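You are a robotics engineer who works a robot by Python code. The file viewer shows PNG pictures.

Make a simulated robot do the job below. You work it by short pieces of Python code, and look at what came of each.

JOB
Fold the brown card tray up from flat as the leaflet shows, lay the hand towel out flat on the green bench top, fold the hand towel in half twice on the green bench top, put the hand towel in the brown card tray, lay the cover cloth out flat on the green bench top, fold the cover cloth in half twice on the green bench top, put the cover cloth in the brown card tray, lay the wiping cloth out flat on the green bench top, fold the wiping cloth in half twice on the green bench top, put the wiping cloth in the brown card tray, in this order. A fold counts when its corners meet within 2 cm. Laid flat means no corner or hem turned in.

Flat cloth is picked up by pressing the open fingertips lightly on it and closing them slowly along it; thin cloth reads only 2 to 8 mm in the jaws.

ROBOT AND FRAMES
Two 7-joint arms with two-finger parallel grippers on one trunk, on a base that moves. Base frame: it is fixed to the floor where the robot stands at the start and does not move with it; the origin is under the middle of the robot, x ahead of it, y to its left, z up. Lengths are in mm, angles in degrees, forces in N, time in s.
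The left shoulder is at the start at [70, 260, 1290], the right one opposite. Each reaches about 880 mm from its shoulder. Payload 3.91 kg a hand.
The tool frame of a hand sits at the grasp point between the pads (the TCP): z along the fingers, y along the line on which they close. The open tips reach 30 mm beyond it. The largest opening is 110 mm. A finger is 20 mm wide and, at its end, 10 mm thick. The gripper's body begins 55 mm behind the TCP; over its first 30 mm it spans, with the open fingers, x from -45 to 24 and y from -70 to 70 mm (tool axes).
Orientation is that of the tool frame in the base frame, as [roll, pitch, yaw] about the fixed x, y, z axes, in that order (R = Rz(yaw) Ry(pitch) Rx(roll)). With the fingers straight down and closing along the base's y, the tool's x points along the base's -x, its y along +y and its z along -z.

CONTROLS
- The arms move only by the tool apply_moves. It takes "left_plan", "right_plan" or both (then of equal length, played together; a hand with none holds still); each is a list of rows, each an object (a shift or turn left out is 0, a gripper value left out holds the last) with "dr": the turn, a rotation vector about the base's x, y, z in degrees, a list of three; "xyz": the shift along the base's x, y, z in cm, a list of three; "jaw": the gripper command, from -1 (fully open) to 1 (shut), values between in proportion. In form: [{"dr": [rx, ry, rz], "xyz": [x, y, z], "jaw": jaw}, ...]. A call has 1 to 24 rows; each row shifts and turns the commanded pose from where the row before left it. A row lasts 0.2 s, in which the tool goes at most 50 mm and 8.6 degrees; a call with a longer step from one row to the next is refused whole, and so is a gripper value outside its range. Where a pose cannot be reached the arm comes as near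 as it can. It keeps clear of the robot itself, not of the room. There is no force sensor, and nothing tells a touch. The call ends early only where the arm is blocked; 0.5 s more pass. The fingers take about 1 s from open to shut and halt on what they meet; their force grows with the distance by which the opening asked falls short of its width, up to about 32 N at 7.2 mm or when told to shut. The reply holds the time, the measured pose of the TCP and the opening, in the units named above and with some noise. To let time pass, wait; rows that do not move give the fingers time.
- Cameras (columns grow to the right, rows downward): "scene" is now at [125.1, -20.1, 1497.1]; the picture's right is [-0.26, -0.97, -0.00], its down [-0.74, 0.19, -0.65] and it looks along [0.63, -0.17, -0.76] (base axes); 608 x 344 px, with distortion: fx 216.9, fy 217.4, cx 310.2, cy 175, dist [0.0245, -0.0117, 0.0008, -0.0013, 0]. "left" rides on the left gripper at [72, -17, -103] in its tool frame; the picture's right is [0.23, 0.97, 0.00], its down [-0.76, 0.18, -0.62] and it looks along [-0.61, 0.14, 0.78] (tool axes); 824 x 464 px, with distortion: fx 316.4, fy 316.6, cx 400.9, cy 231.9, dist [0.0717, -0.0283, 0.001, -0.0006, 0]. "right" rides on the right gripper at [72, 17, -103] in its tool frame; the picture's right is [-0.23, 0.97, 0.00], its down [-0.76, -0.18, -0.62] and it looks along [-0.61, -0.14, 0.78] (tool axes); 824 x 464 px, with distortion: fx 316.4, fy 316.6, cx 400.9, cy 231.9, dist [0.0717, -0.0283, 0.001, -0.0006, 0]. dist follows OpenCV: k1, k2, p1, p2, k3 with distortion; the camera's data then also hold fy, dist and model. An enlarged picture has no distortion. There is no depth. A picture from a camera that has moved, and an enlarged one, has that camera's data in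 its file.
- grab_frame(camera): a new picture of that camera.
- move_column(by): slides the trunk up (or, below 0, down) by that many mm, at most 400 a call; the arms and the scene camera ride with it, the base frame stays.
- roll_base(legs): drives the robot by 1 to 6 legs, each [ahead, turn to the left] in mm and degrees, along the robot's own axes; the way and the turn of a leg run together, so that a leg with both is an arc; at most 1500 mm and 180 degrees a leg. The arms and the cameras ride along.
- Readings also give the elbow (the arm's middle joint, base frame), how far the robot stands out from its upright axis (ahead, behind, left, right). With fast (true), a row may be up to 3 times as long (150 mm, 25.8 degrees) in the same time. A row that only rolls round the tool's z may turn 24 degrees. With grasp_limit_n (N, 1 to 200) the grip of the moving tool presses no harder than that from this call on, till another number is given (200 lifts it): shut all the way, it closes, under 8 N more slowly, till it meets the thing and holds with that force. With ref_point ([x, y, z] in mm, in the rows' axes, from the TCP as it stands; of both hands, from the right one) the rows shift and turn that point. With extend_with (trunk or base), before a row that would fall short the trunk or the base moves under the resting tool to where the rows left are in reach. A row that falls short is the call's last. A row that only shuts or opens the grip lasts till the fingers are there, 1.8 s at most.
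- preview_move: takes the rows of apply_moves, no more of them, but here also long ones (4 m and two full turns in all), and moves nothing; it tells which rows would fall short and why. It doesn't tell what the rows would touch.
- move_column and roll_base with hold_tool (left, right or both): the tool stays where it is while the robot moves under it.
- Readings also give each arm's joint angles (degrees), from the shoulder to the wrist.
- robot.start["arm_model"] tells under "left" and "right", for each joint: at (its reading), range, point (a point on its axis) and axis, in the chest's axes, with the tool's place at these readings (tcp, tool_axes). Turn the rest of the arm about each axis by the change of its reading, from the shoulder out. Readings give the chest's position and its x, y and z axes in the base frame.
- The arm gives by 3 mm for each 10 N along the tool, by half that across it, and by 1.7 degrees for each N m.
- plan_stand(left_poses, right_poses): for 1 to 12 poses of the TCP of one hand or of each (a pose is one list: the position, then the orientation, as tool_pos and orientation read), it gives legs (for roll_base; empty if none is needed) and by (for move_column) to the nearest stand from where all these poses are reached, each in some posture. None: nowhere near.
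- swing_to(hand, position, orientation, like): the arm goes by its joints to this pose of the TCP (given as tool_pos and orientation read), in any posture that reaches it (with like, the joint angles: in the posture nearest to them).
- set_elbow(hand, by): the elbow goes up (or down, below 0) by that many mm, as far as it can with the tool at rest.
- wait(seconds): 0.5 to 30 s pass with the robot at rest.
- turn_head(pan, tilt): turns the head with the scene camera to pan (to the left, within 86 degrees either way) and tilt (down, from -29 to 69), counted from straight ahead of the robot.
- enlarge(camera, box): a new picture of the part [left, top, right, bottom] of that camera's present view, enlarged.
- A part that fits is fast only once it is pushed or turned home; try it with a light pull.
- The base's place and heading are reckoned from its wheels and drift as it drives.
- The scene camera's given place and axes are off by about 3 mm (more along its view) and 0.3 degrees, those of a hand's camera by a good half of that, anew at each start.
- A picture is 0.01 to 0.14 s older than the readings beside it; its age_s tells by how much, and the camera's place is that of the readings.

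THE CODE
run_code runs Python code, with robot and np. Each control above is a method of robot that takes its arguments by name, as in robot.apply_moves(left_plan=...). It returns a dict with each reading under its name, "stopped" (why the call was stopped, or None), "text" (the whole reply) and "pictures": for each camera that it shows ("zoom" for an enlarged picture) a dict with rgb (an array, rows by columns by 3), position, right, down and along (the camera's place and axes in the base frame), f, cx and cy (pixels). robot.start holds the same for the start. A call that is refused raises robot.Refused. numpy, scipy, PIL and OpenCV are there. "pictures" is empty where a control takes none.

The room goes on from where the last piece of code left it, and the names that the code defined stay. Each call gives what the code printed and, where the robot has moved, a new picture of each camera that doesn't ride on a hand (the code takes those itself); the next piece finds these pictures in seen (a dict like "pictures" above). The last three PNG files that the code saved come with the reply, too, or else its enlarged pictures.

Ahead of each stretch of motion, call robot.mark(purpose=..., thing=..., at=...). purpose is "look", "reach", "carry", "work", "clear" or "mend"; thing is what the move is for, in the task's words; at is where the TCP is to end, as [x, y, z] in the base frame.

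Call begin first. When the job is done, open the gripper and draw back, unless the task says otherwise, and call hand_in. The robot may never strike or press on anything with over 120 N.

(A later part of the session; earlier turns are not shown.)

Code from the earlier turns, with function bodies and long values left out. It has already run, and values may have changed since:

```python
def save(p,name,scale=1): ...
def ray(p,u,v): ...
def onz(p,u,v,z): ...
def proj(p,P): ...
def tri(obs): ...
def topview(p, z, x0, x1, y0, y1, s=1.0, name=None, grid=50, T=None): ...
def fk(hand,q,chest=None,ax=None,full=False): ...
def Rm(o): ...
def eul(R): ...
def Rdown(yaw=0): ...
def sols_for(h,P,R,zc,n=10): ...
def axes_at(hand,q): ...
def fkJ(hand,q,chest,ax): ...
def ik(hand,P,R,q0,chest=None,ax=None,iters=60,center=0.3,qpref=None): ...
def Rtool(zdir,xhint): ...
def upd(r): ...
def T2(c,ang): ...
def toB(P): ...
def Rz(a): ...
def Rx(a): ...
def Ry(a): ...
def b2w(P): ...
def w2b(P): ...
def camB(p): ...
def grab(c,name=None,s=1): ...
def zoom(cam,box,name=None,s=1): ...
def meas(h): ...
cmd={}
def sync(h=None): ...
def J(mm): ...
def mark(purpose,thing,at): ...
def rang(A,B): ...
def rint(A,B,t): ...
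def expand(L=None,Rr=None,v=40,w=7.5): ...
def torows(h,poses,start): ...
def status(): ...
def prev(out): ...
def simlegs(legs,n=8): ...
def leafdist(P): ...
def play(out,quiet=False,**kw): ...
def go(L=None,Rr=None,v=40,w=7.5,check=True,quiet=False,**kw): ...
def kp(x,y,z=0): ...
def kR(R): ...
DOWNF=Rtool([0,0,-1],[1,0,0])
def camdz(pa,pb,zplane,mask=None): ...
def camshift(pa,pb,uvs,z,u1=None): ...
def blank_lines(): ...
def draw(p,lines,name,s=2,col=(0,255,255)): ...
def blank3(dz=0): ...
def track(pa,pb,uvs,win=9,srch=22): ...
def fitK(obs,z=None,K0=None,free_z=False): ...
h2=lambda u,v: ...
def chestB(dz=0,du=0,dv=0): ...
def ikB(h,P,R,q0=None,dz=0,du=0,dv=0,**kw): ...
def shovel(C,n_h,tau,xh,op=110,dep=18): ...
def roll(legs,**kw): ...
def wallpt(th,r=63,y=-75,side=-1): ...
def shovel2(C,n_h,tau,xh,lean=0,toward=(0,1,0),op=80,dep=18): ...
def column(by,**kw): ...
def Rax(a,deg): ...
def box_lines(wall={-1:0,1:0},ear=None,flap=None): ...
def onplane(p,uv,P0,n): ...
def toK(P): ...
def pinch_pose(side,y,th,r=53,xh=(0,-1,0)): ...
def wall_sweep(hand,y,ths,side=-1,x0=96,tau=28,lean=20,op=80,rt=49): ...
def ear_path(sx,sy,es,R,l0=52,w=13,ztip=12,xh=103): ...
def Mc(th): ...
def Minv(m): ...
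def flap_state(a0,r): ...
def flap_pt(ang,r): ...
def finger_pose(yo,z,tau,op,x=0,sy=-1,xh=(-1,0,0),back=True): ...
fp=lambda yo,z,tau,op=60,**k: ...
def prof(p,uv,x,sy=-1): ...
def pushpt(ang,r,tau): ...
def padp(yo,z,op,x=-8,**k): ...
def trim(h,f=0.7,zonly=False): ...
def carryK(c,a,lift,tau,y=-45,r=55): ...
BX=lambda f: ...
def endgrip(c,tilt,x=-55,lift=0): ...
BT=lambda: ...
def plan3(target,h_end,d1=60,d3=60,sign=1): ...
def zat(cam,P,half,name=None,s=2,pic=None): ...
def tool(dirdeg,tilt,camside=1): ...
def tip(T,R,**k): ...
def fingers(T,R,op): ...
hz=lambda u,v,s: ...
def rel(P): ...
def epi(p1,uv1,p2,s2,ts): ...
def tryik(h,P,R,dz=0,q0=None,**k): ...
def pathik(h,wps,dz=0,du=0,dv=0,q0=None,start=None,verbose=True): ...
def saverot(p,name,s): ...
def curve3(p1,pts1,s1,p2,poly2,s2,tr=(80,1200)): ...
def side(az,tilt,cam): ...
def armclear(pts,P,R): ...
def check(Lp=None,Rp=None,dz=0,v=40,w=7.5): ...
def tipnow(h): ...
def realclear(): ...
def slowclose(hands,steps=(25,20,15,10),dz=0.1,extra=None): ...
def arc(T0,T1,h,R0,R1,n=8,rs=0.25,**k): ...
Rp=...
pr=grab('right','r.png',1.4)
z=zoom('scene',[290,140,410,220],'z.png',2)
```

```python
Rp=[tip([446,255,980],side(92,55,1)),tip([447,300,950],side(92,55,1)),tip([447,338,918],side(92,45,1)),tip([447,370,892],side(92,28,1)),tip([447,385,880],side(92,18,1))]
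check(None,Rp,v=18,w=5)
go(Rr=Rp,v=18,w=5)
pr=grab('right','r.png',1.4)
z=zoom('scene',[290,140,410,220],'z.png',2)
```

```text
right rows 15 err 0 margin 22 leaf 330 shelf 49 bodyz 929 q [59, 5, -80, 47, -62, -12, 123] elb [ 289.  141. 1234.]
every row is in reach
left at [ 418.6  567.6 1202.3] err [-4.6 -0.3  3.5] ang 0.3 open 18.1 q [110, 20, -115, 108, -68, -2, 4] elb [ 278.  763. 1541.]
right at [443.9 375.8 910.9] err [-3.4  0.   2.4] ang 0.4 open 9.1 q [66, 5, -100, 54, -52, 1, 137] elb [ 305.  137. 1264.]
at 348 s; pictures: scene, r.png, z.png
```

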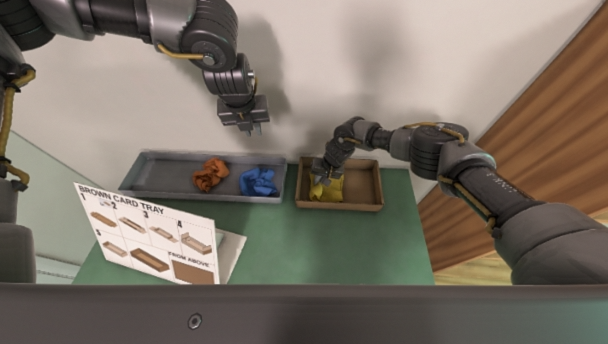

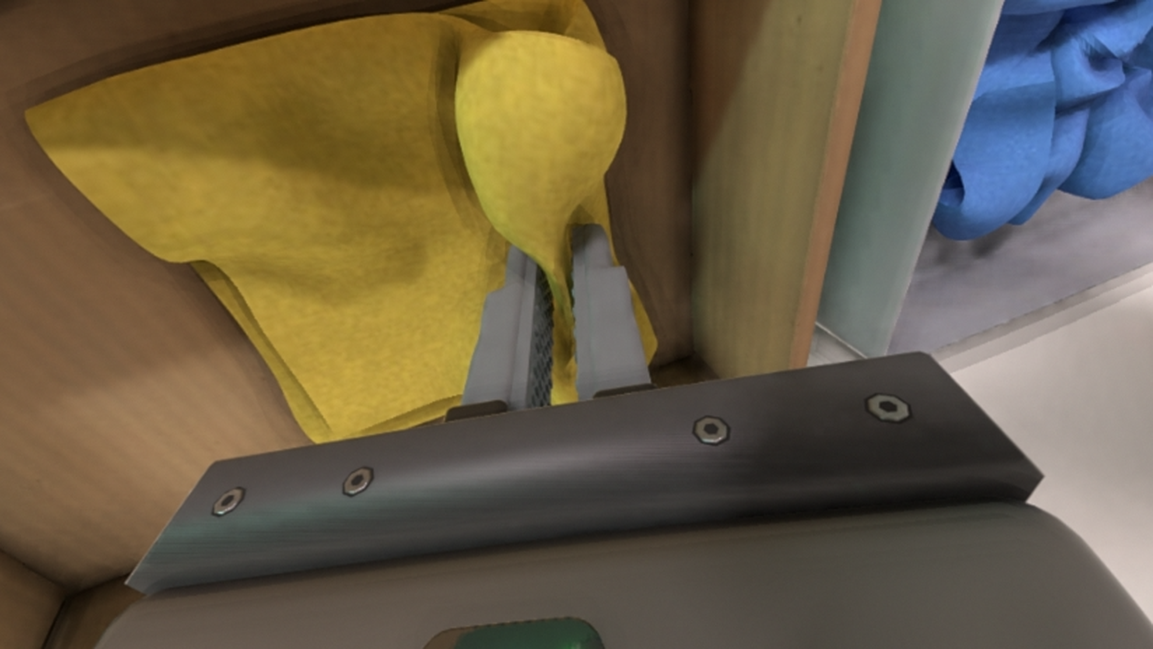

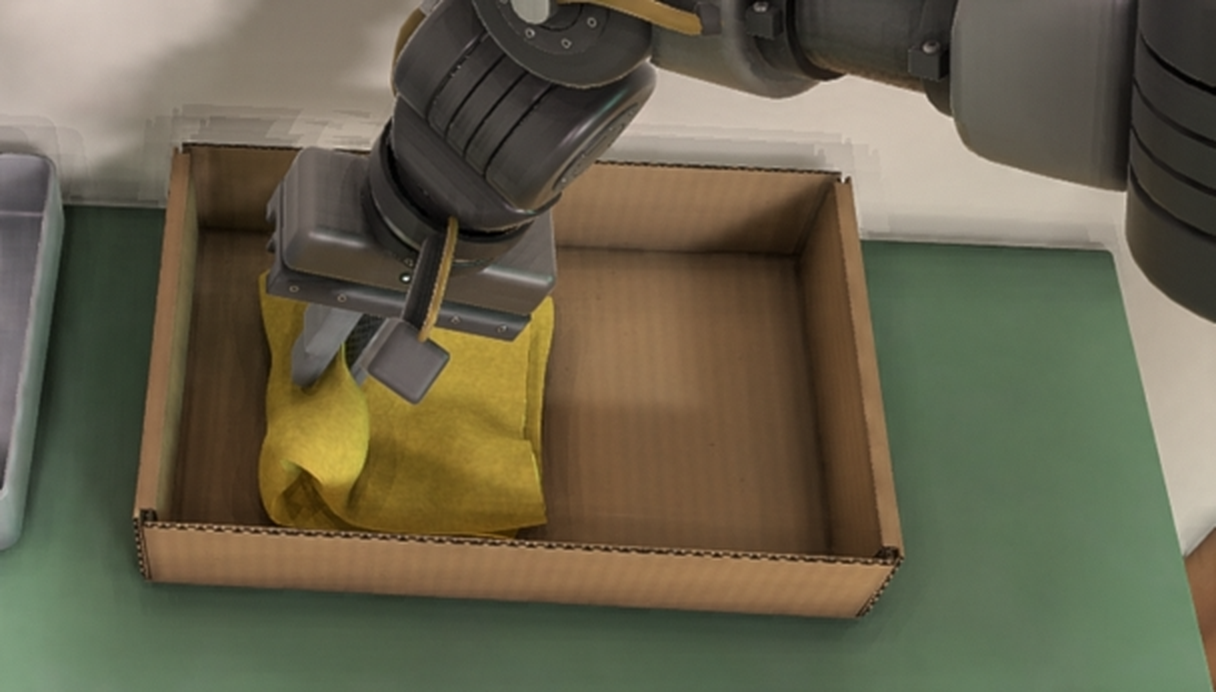

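```python
go(Rr=[tip([447,391,877],side(92,6,1),v=8,w=5)],quiet=True)
mark('clear','hand towel',[440,400,1000])
go(Rr=[tip([447,393,878],side(92,4,1),j=J(32),n=3),tip([447,406,886],side(92,3,1),v=7),tip([443,404,945],side(92,5,1),v=20),tip([400,330,1010],side(100,15,1),v=35)])
pr=grab('right','r.png',1.4)
z=zoom('scene',[290,150,380,210],'z.png',2)
```

```text
left at [ 418.9  567.5 1202.2] err [-4.3 -0.4  3.4] ang 0.3 open 18.1 q [110, 20, -116, 108, -68, -2, 4] elb [ 278.  763. 1541.]
right at [ 400.5  321.9 1039.1] err [-0.9 -0.5  0.1] ang 0.4 open 31.9 q [76, 20, -92, 88, -70, -6, 148] elb [ 319.   42. 1334.]
at 353 s; pictures: scene, r.png, z.png
```

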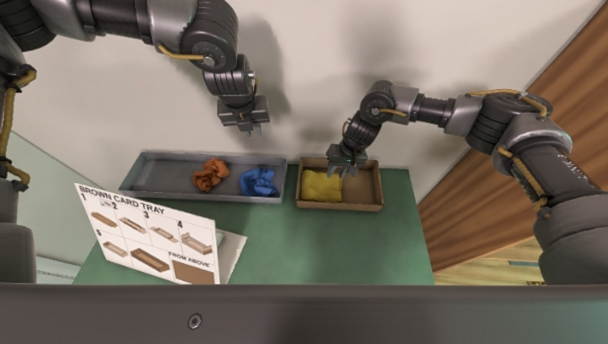

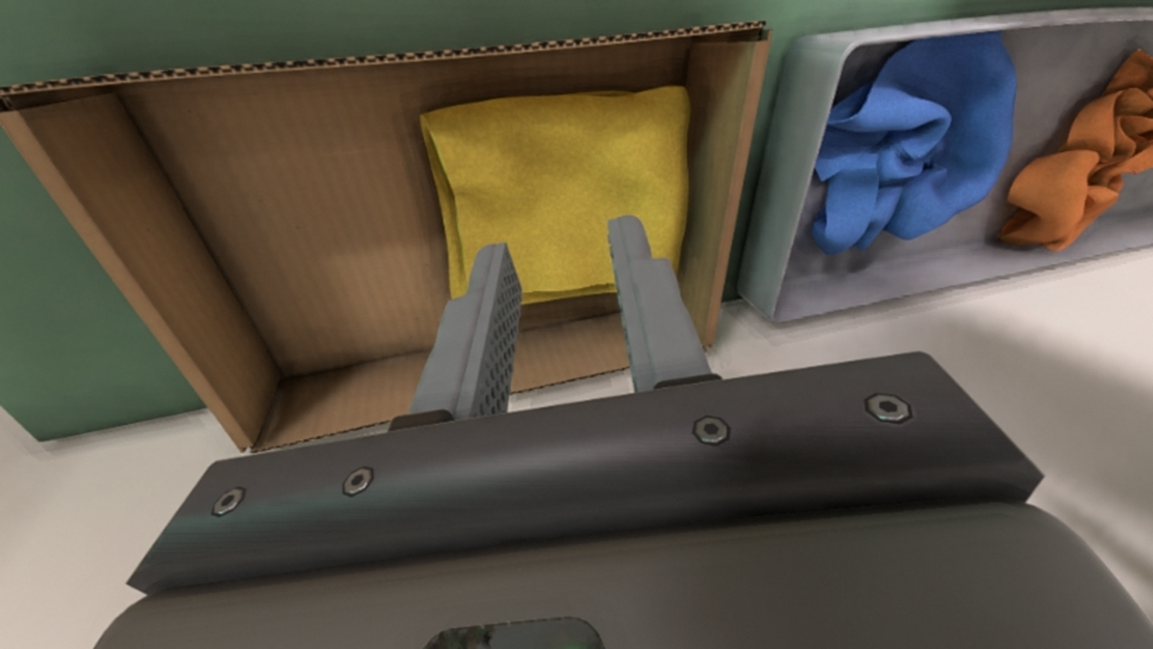

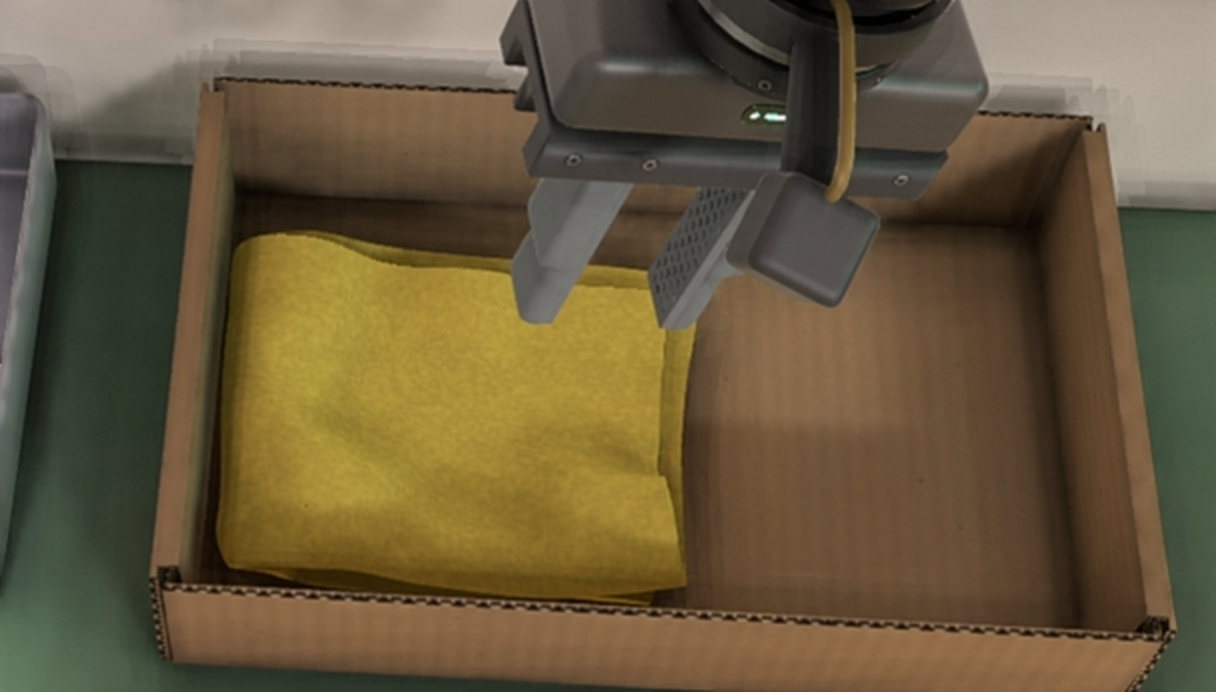

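```python
zo=zoom('scene',[178,150,248,196],'z.png',2)
pl=grab('left','l.png',1.2)
zl=zat('left',[470,800,880],90,'zl.png',1.4,pic=pl)
```

```text
at 353 s; pictures: z.png, l.png, zl.png
```

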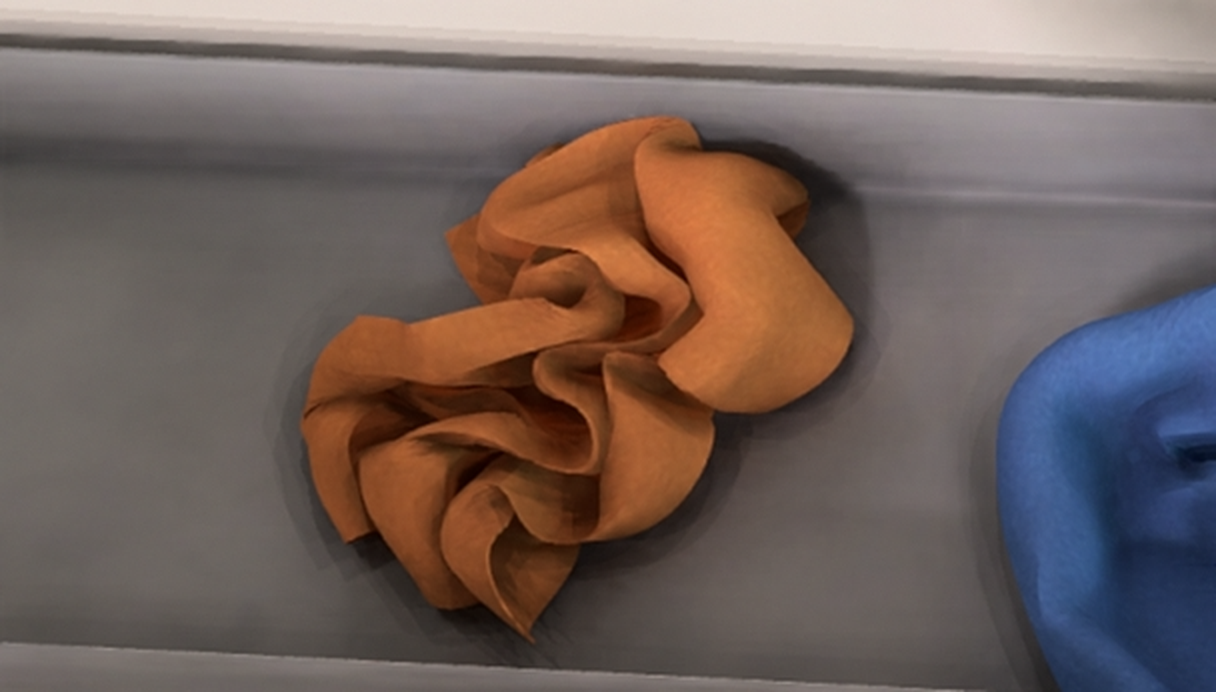

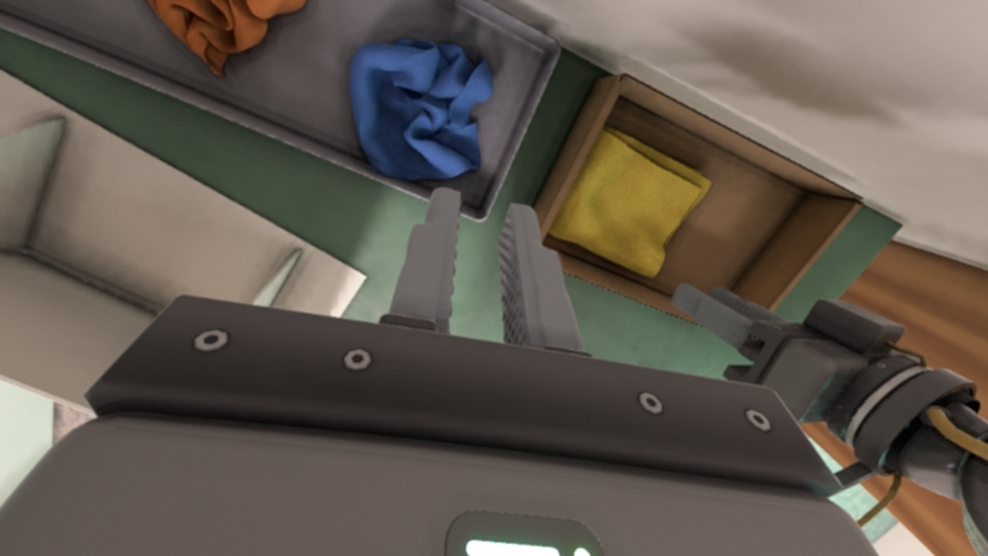

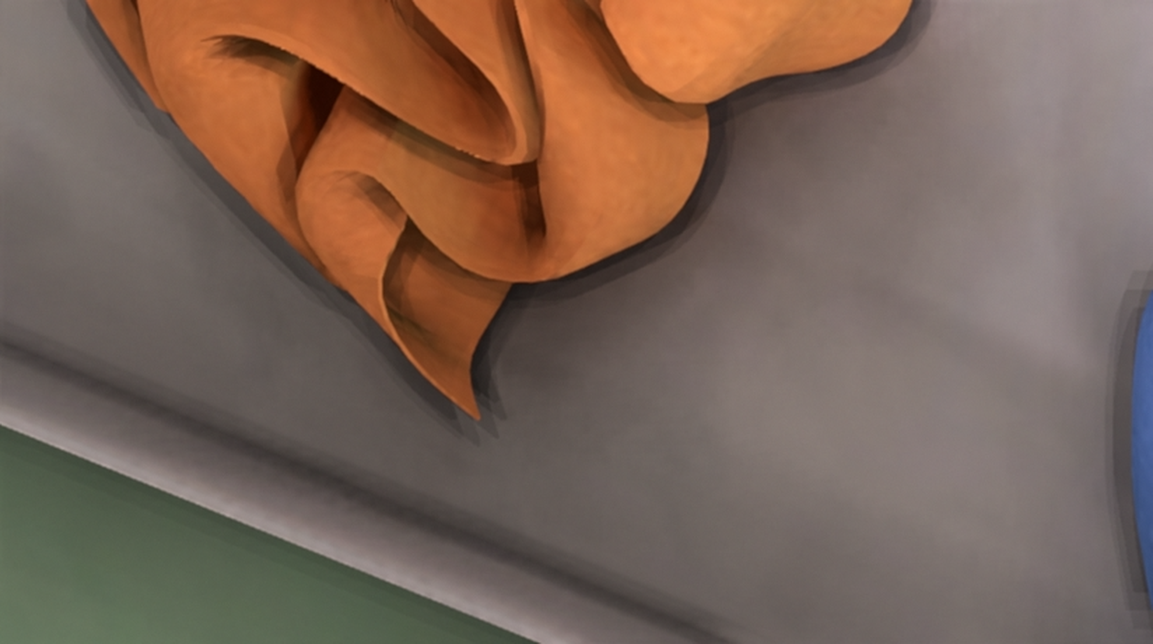

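```python
print('tip',*tri([(zo,*hz(533,642,2)),(zl,*hz(479,419,1.4))]))
h1=curve3(zl,[(440,385),(400,340),(382,300),(392,255),(407,218)],1.4,zo,[(533,642),(505,605),(490,575),(491,550),(503,530),(514,514)],2,tr=(300,700))
h2_=curve3(zl,[(472,380),(478,340),(510,287)],1.4,zo,[(533,642),(535,622),(555,595),(572,570),(579,545)],2,tr=(300,700))
for px in [(0,642),(900,690)]: print('rim',onz(zo,*hz(*px,2),914).round())
zt=zoom('left',[540,120,620,180],'zt.png',1.4)
```

```text
tip [389.5 809.1 867.9] [0.7, 0.7]
(440, 385) [393.8 812.4 877.7] 0.3
(400, 340) [401.7 807.9 900.9] 0.1
(382, 300) [405.2 817.8 889.1] 4.0
(392, 255) [411.7 823.7 876.7] 1.7
(407, 218) [418.2 824.3 872.4] 0.0
(472, 380) [395.6 811.9 868.2] 4.7
(478, 340) [401.4 817.6 856.7] 3.3
(510, 287) [412.1 816.5 850.6] 0.0
rim [359. 914. 914.]
rim [357. 689. 914.]
at 353 s; pictures: zt.png
```

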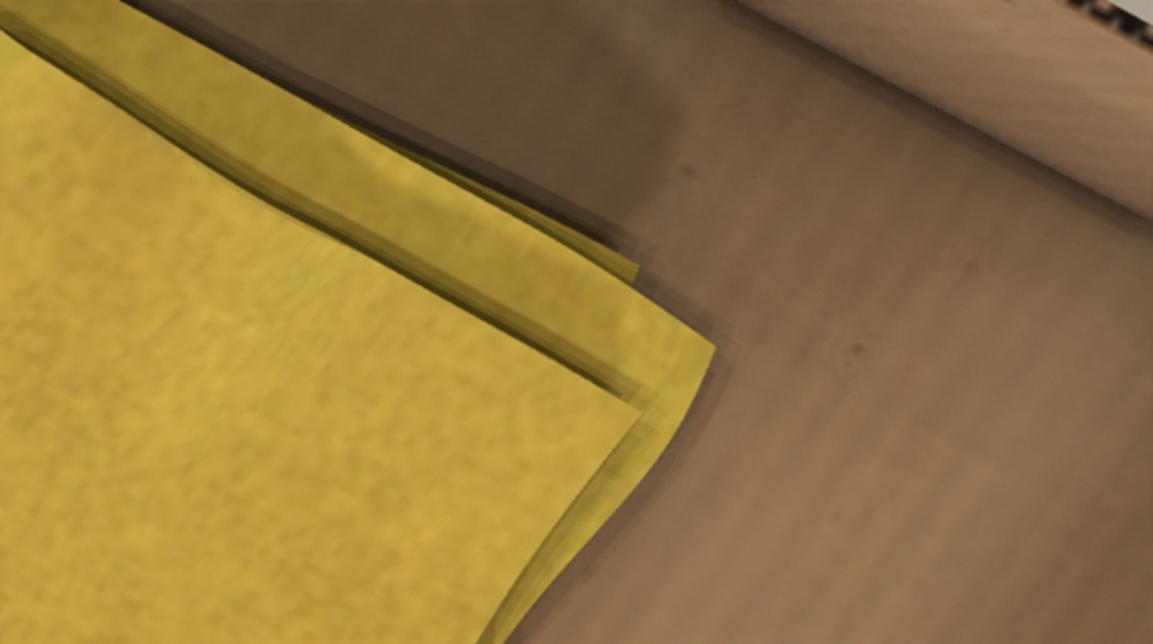

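```python
Y={k:onz(zt,*hz(*px,1.4),zz) for k,px,zz in [('top',(642,412),871),('third',(716,346),866),('second',(639,266),861.5)]}
for k in Y: print(k,Y[k].round(1))
for a,b in [('top','third'),('top','second'),('third','second')]: print(a,b,np.linalg.norm((Y[a]-Y[b])[:2]).round(1),np.linalg.norm(Y[a]-Y[b]).round(1))
print(zt['position'])
```

```text
top [488.8 286.5 871. ]
third [500.4 279.  866. ]
second [505.5 292.5 861.5]
top third 13.9 14.7
top second 17.7 20.1
third second 14.4 15.1
[ 458.5  591.8 1318.9]
at 353 s; pictures: none, as the robot has not moved
```

```python
RLg=tool(3,15)
Lp=[tip([420,740,1060],tool(5,15),j=J(34)),tip([396,811,925],RLg)]
check(Lp)
mark('reach','cover cloth',[395,812,887])
go(Lp); realclear()
zl=zoom('left',[230,30,590,233],None)
draw(zl,fingers(np.array([403,812,856.]),RLg,34),'zl.png',1.4)
zo=zoom('scene',[178,160,238,200],'z.png',2)
```

```text
left rows 10 err 0 margin 17 leaf 68 shelf 721 bodyz 995 q [70, 52, -104, 90, -47, -21, -57] elb [ 162.  936. 1331.]
every row is in reach
left at [385.  810.3 955.8] err [-3.2 -0.3  1.8] ang 0.5 open 33.9 q [81, 49, -124, 92, -38, -17, -50] elb [ 182.  928. 1367.]
right at [ 400.3  321.5 1039.1] err [-1.  -0.8  0.1] ang 0.4 open 31.9 q [76, 20, -93, 89, -69, -5, 149] elb [ 323.   41. 1333.]
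left leaf/shelf/bodyz [ 63. 812. 997.]
right leaf/shelf/bodyz [ 316.  166. 1074.]
at 356 s; pictures: scene, zl.png, z.png
```

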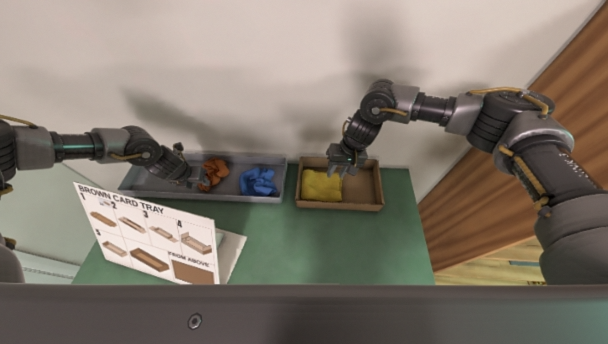

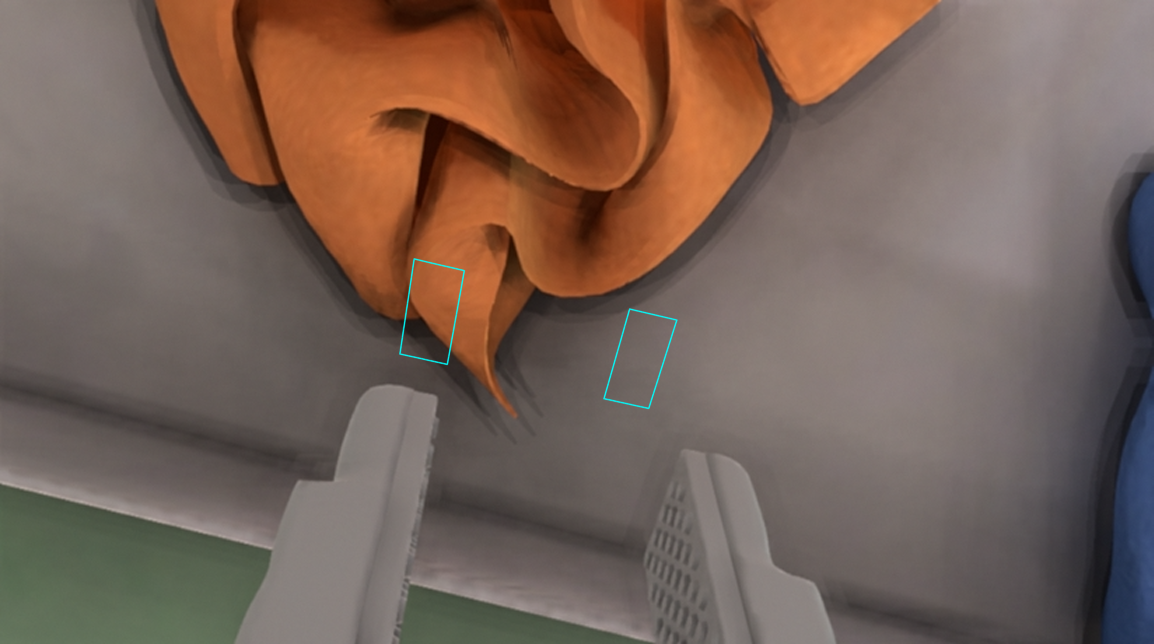

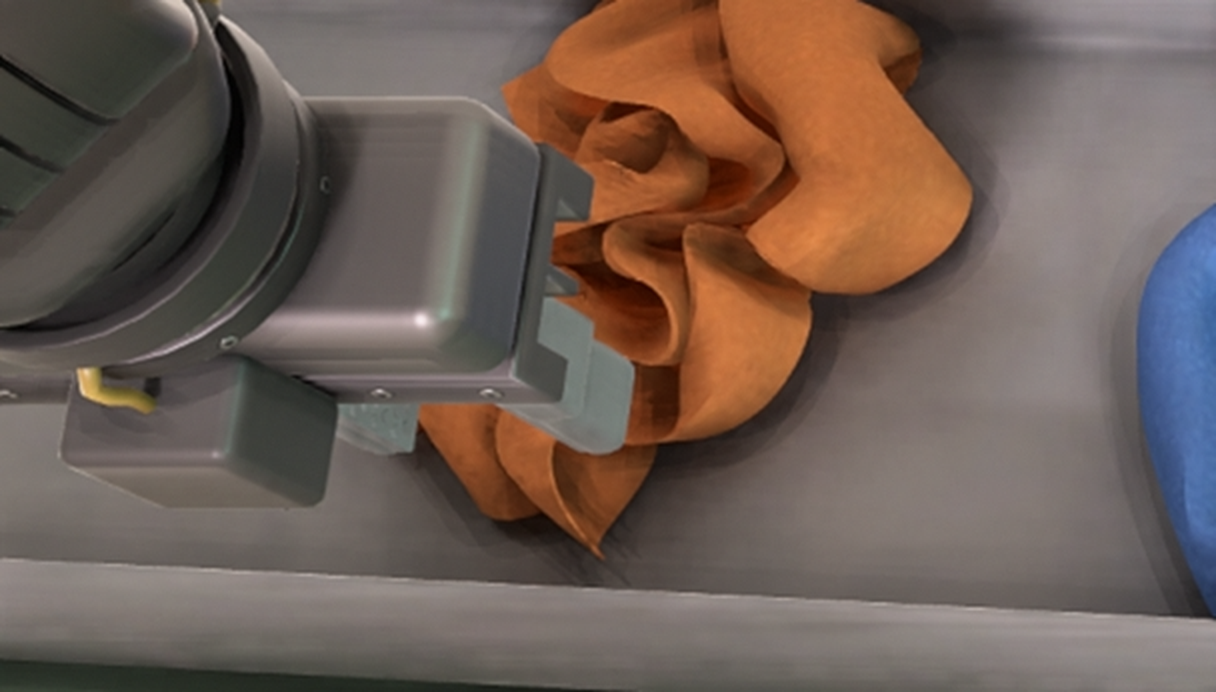

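```python
print('tip',*tri([(zo,*hz(603,557,2)),(zl,*hz(517,418,1.4))]))
h1=curve3(zl,[(497,385),(488,345),(492,300),(505,255)],1.4,zo,[(603,557),(575,525),(558,495),(551,470),(555,445)],2,tr=(120,330))
h2_=curve3(zl,[(497,355),(515,318),(533,291)],1.4,zo,[(603,557),(602,540),(620,515),(643,480),(655,452)],2,tr=(120,330))
print('left lobe',*tri([(zo,*hz(500,520,2)),(zl,*hz(395,318,1.4))]))
print('right lobe',*tri([(zo,*hz(665,442,2)),(zl,*hz(565,296,1.4))]))
print('wall foot',onz(zl,*hz(520,520,1.4),854).round(1),'rim',onz(zl,*hz(480,600,1.4),912).round(1))
```

```text
tip [389.3 810.8 866.4] [2.2, 2.2]
(497, 385) [393.7 818.2 870.6] 9.0
(488, 345) [399.5 821.4 862. ] 4.0
(492, 300) [409.1 823.2 874.5] 0.3
(505, 255) [417.3 822.9 874. ] 6.8
(497, 355) [396.8 818.7 851.9] 5.0
(515, 318) [405.1 817.  853.1] 0.0
(533, 291) [411.3 814.9 853.7] 0.4
left lobe [400.6 839.3 861.9] [1.4, 1.4]
right lobe [416.6 806.2 868.2] [5.0, 5.0]
wall foot [363.7 804.8 854. ] rim [364.8 814.3 912. ]
at 356 s; pictures: none, as the robot has not moved
```

```python
RLg=tool(22,3)
Lp=[tip([398,816,895],RLg,j=J(24),v=15,w=6),tip([398,816,857],RLg,v=12)]
check(Lp)
go(Lp)
zl=zoom('left',[270,50,550,208],'zl.png',1.4)
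zo=zoom('scene',[178,160,238,200],'z.png',2)
```

```text
left rows 8 err 0 margin 27 leaf 66 shelf 812 bodyz 940 q [62, 40, -97, 64, -56, -10, -48] elb [ 198.  877. 1279.]
every row is in reach
left at [391.2 818.  888.6] err [-5.3  2.6  1.6] ang 0.2 open 24.1 q [72, 39, -120, 69, -45, -2, -36] elb [ 217.  876. 1314.]
right at [ 400.5  321.7 1039. ] err [-0.8 -0.7  0. ] ang 0.4 open 31.9 q [76, 20, -93, 89, -69, -5, 149] elb [ 323.   41. 1333.]
at 358 s; pictures: scene, zl.png, z.png
```

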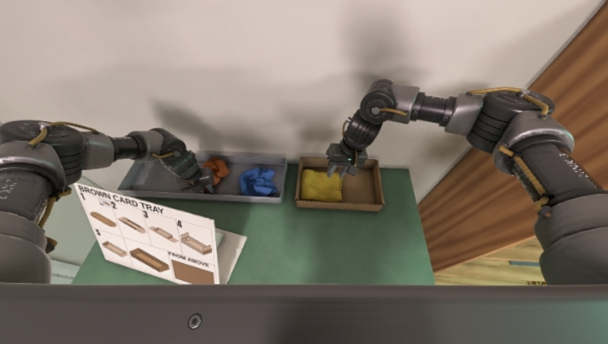

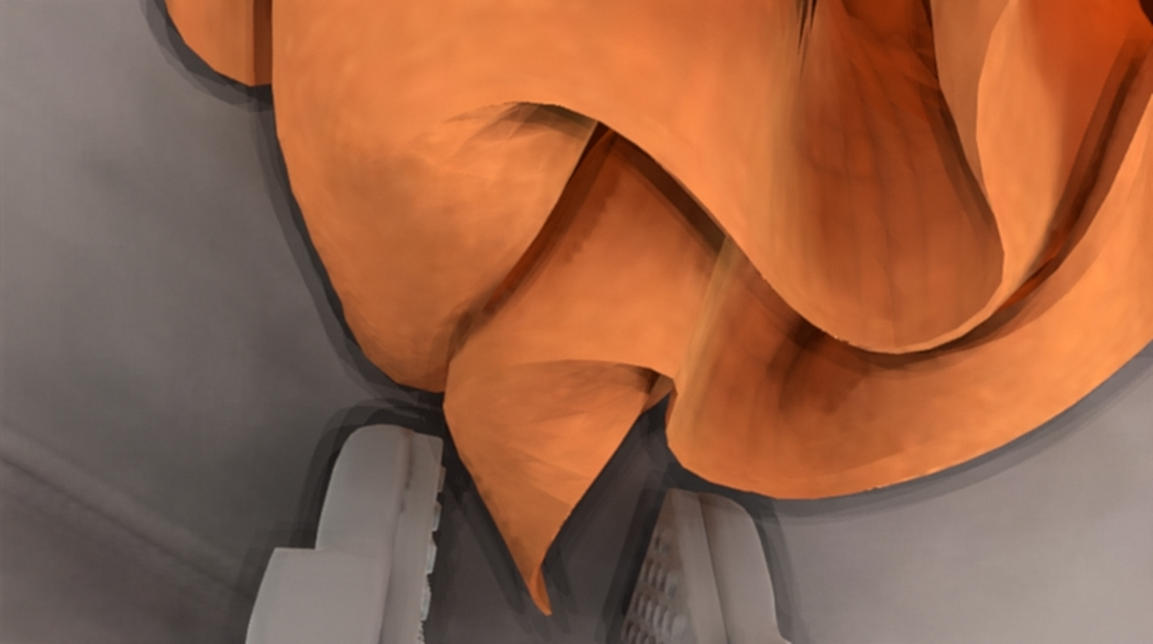

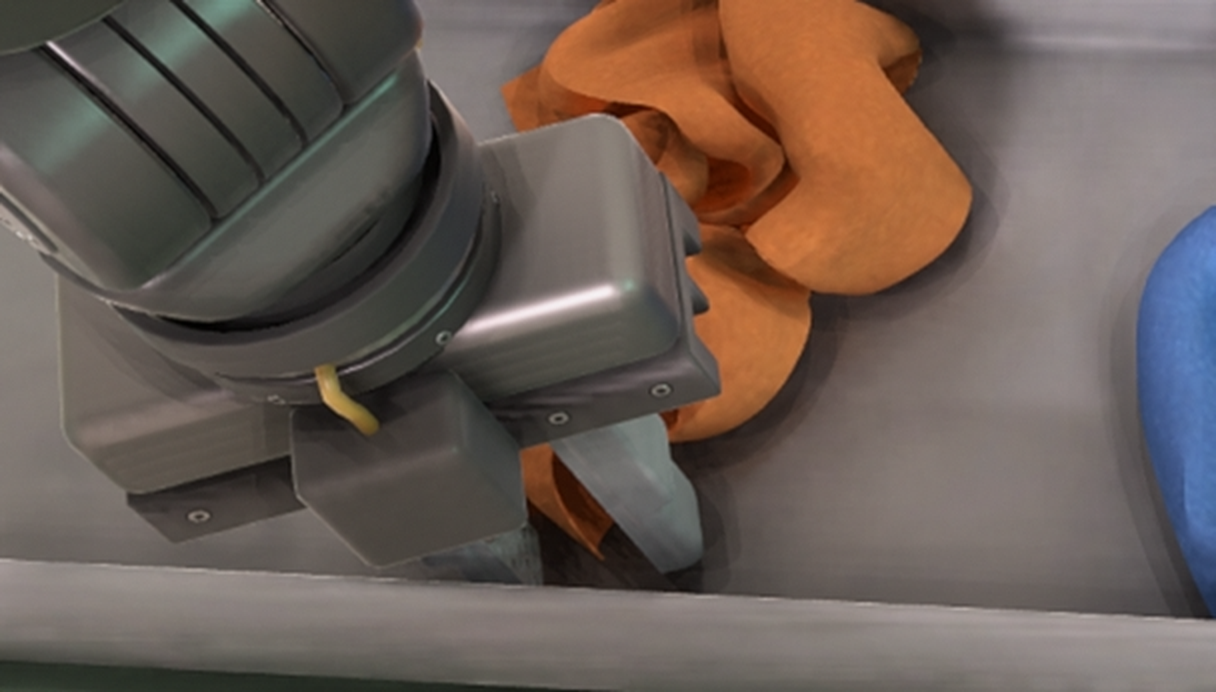

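```python
go([dict(d=[6,1.5,-1.5],n=2),dict(d=[0,0,0],j=1)],check=False)
zl=zoom('left',[270,50,550,208],'zl.png',1.4)
```

```text
left at [398.4 817.2 887.3] err [-4.1  0.3  1.8] ang 0.2 open 1.8 q [72, 38, -120, 67, -45, -1, -37] elb [ 221.  868. 1311.]
right at [ 400.3  321.7 1039.2] err [-1.1 -0.6  0.2] ang 0.4 open 31.9 q [76, 20, -93, 89, -69, -5, 149] elb [ 323.   41. 1333.]
at 360 s; pictures: scene, zl.png
```

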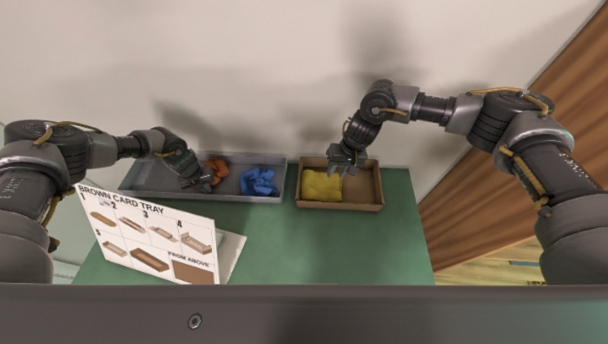

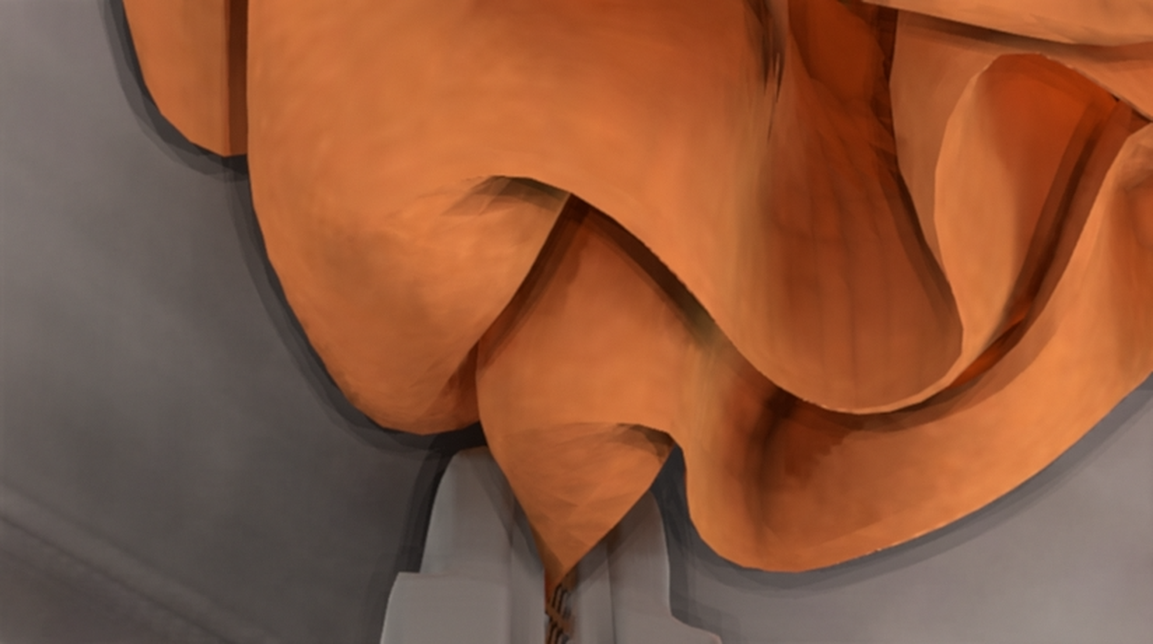

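```python
Lp=[dict(p=[425,815,1000],R=tool(15,3),v=20),dict(p=[440,780,1360],R=tool(-20,10),v=35)]
check(Lp)
mark('carry','cover cloth',[440,780,1360])
go(Lp); realclear()
p=grab('scene','s.png',2)
z=zat('scene',[445,780,1130],110,'z.png',2,pic=p)
pr=grab('right','r.png',1.2)
```

```text
left rows 17 err 0 margin 6 leaf 96 shelf 812 bodyz 957 q [129, 41, -121, 87, -78, 25, -69] elb [ 171.  884. 1605.]
every row is in reach
left at [ 434.9  779.5 1360.1] err [-5.1 -0.5  0.1] ang 0.3 open 1.8 q [131, 41, -123, 90, -76, 26, -67] elb [ 164.  886. 1611.]
right at [ 400.4  322.  1039.1] err [-0.9 -0.4  0.1] ang 0.4 open 31.9 q [76, 20, -93, 88, -69, -5, 149] elb [ 319.   41. 1339.]
left leaf/shelf/bodyz [ 304.  811. 1406.]
right leaf/shelf/bodyz [ 316.  166. 1074.]
at 366 s; pictures: scene, s.png, z.png, r.png
```

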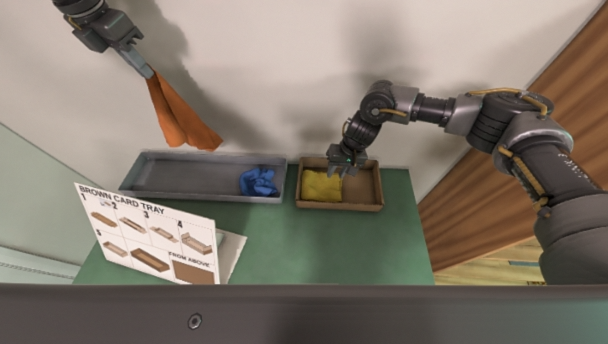

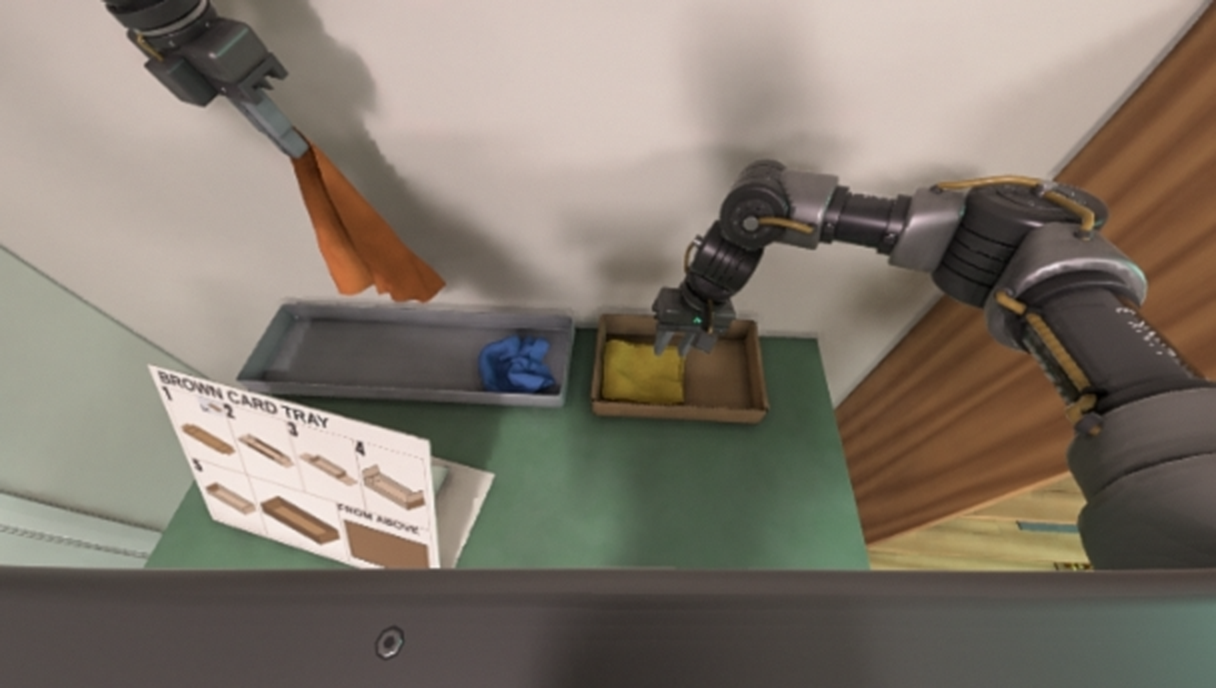

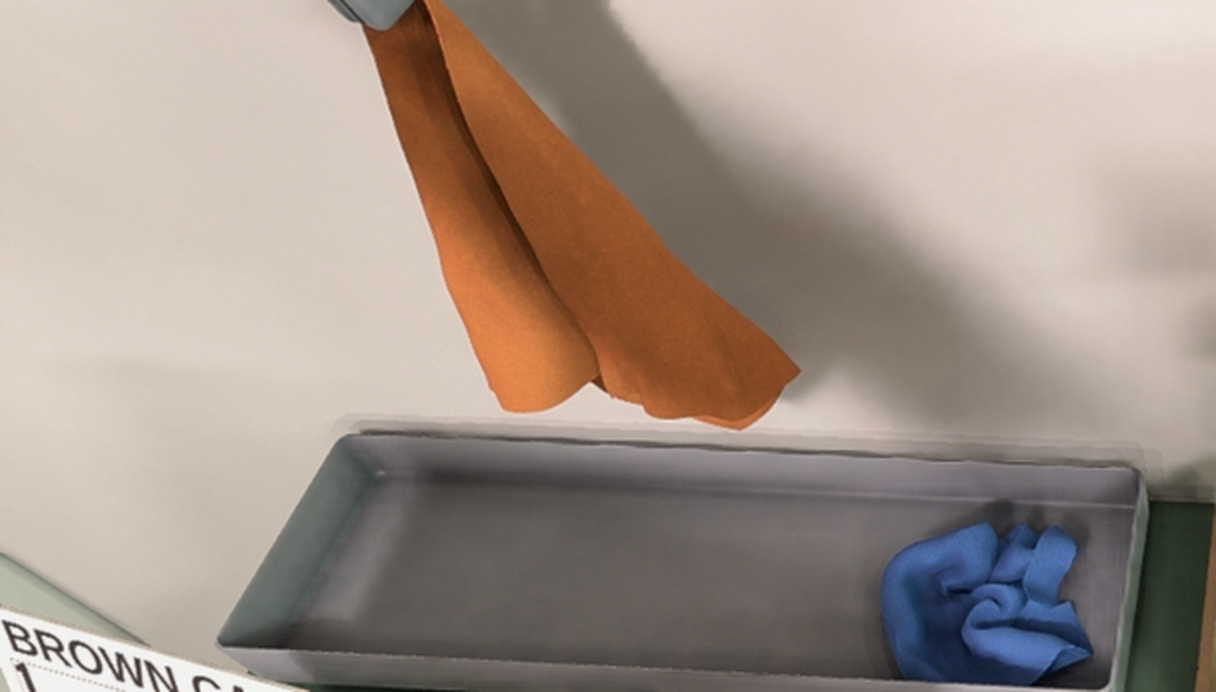

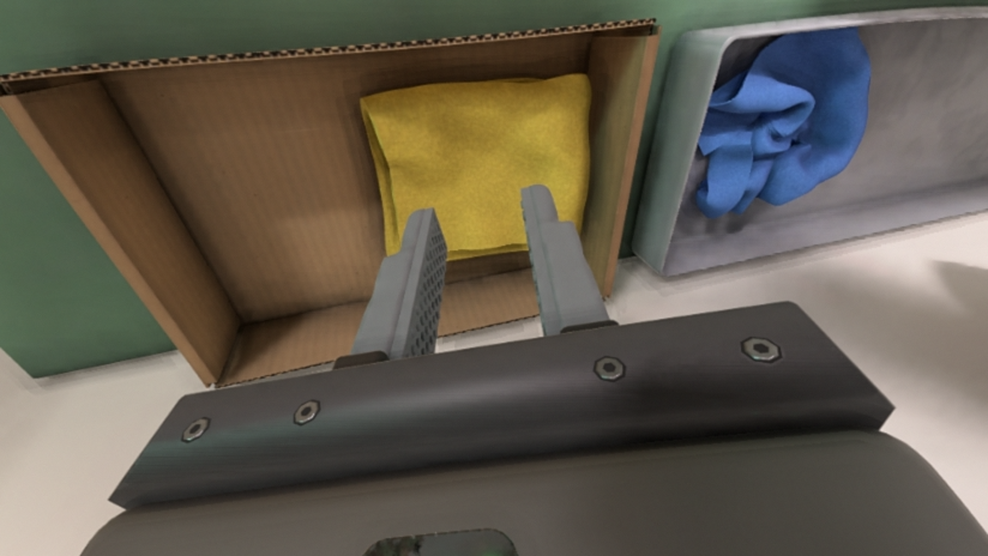

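```python
Lp=[dict(p=[435,640,1360],R=tool(-10,8),v=35),dict(p=[390,490,1350],R=tool(0,5),v=30)]
check(Lp)
mark('carry','cover cloth',[262,484,1350])
go(Lp)
roll([[-120,0]]); 
def resync():
    # average a few readings so that noise does not bias the commanded pose
    acc={h:[] for h in('left','right')}
    for i in range(4):
        r=robot.grab_frame(camera='scene')
        if 'left_tool_pos' in r: upd(r)
        for h in acc: acc[h].append(meas(h)[0])
    sync()
    for h in acc: cmd[h]=(np.mean(acc[h],0),cmd[h][1])
resync(); status()
p=grab('scene','s.png',2)
```

```text
left rows 11 err 0 margin 9 leaf 311 shelf 621 bodyz 1401 q [129, 10, -113, 99, -68, 30, -5] elb [ 237.  696. 1654.]
every row is in reach
left at [ 386.2  491.9 1349. ] err [-3.8  1.9 -1. ] ang 0.3 open 1.8 q [128, 11, -110, 100, -70, 29, -5] elb [ 239.  699. 1649.]
right at [ 400.4  322.2 1039.2] err [-1.  -0.1  0.2] ang 0.4 open 31.9 q [76, 20, -93, 88, -69, -5, 149] elb [ 319.   41. 1339.]
None [191.4, 43.4, -11.5] [-238.9  375.8 1427.9]
left at [ 269.7  483.6 1348.4] err [0. 0. 0.] ang 0.0 open 1.8 q [128, 11, -110, 100, -70, 29, -4] elb [ 118.  694. 1648.]
right at [ 281.3  314.2 1038. ] err [0. 0. 0.] ang 0.0 open 31.9 q [76, 20, -93, 88, -69, -5, 149] elb [ 198.   38. 1334.]
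at 373 s; pictures: scene, s.png
```

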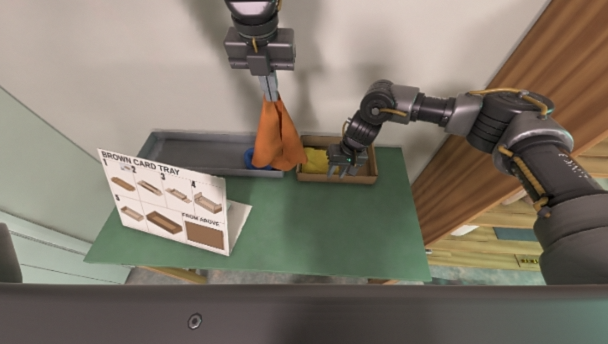

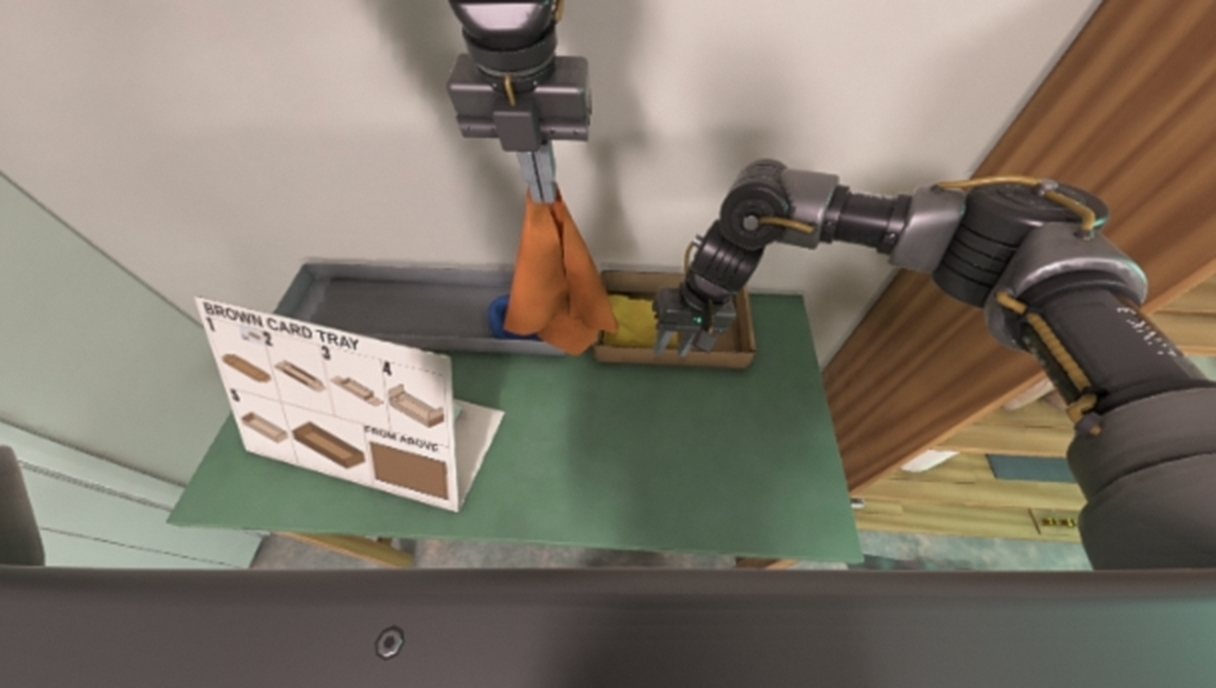

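```python
z=zoom('scene',[205,90,355,185],'z.png',2)
pl=grab('left','l.png',1.2)
zl=zoom('left',[200,0,640,248],'zl.png',1.4)
```

```text
at 377 s; pictures: z.png, l.png, zl.png
```

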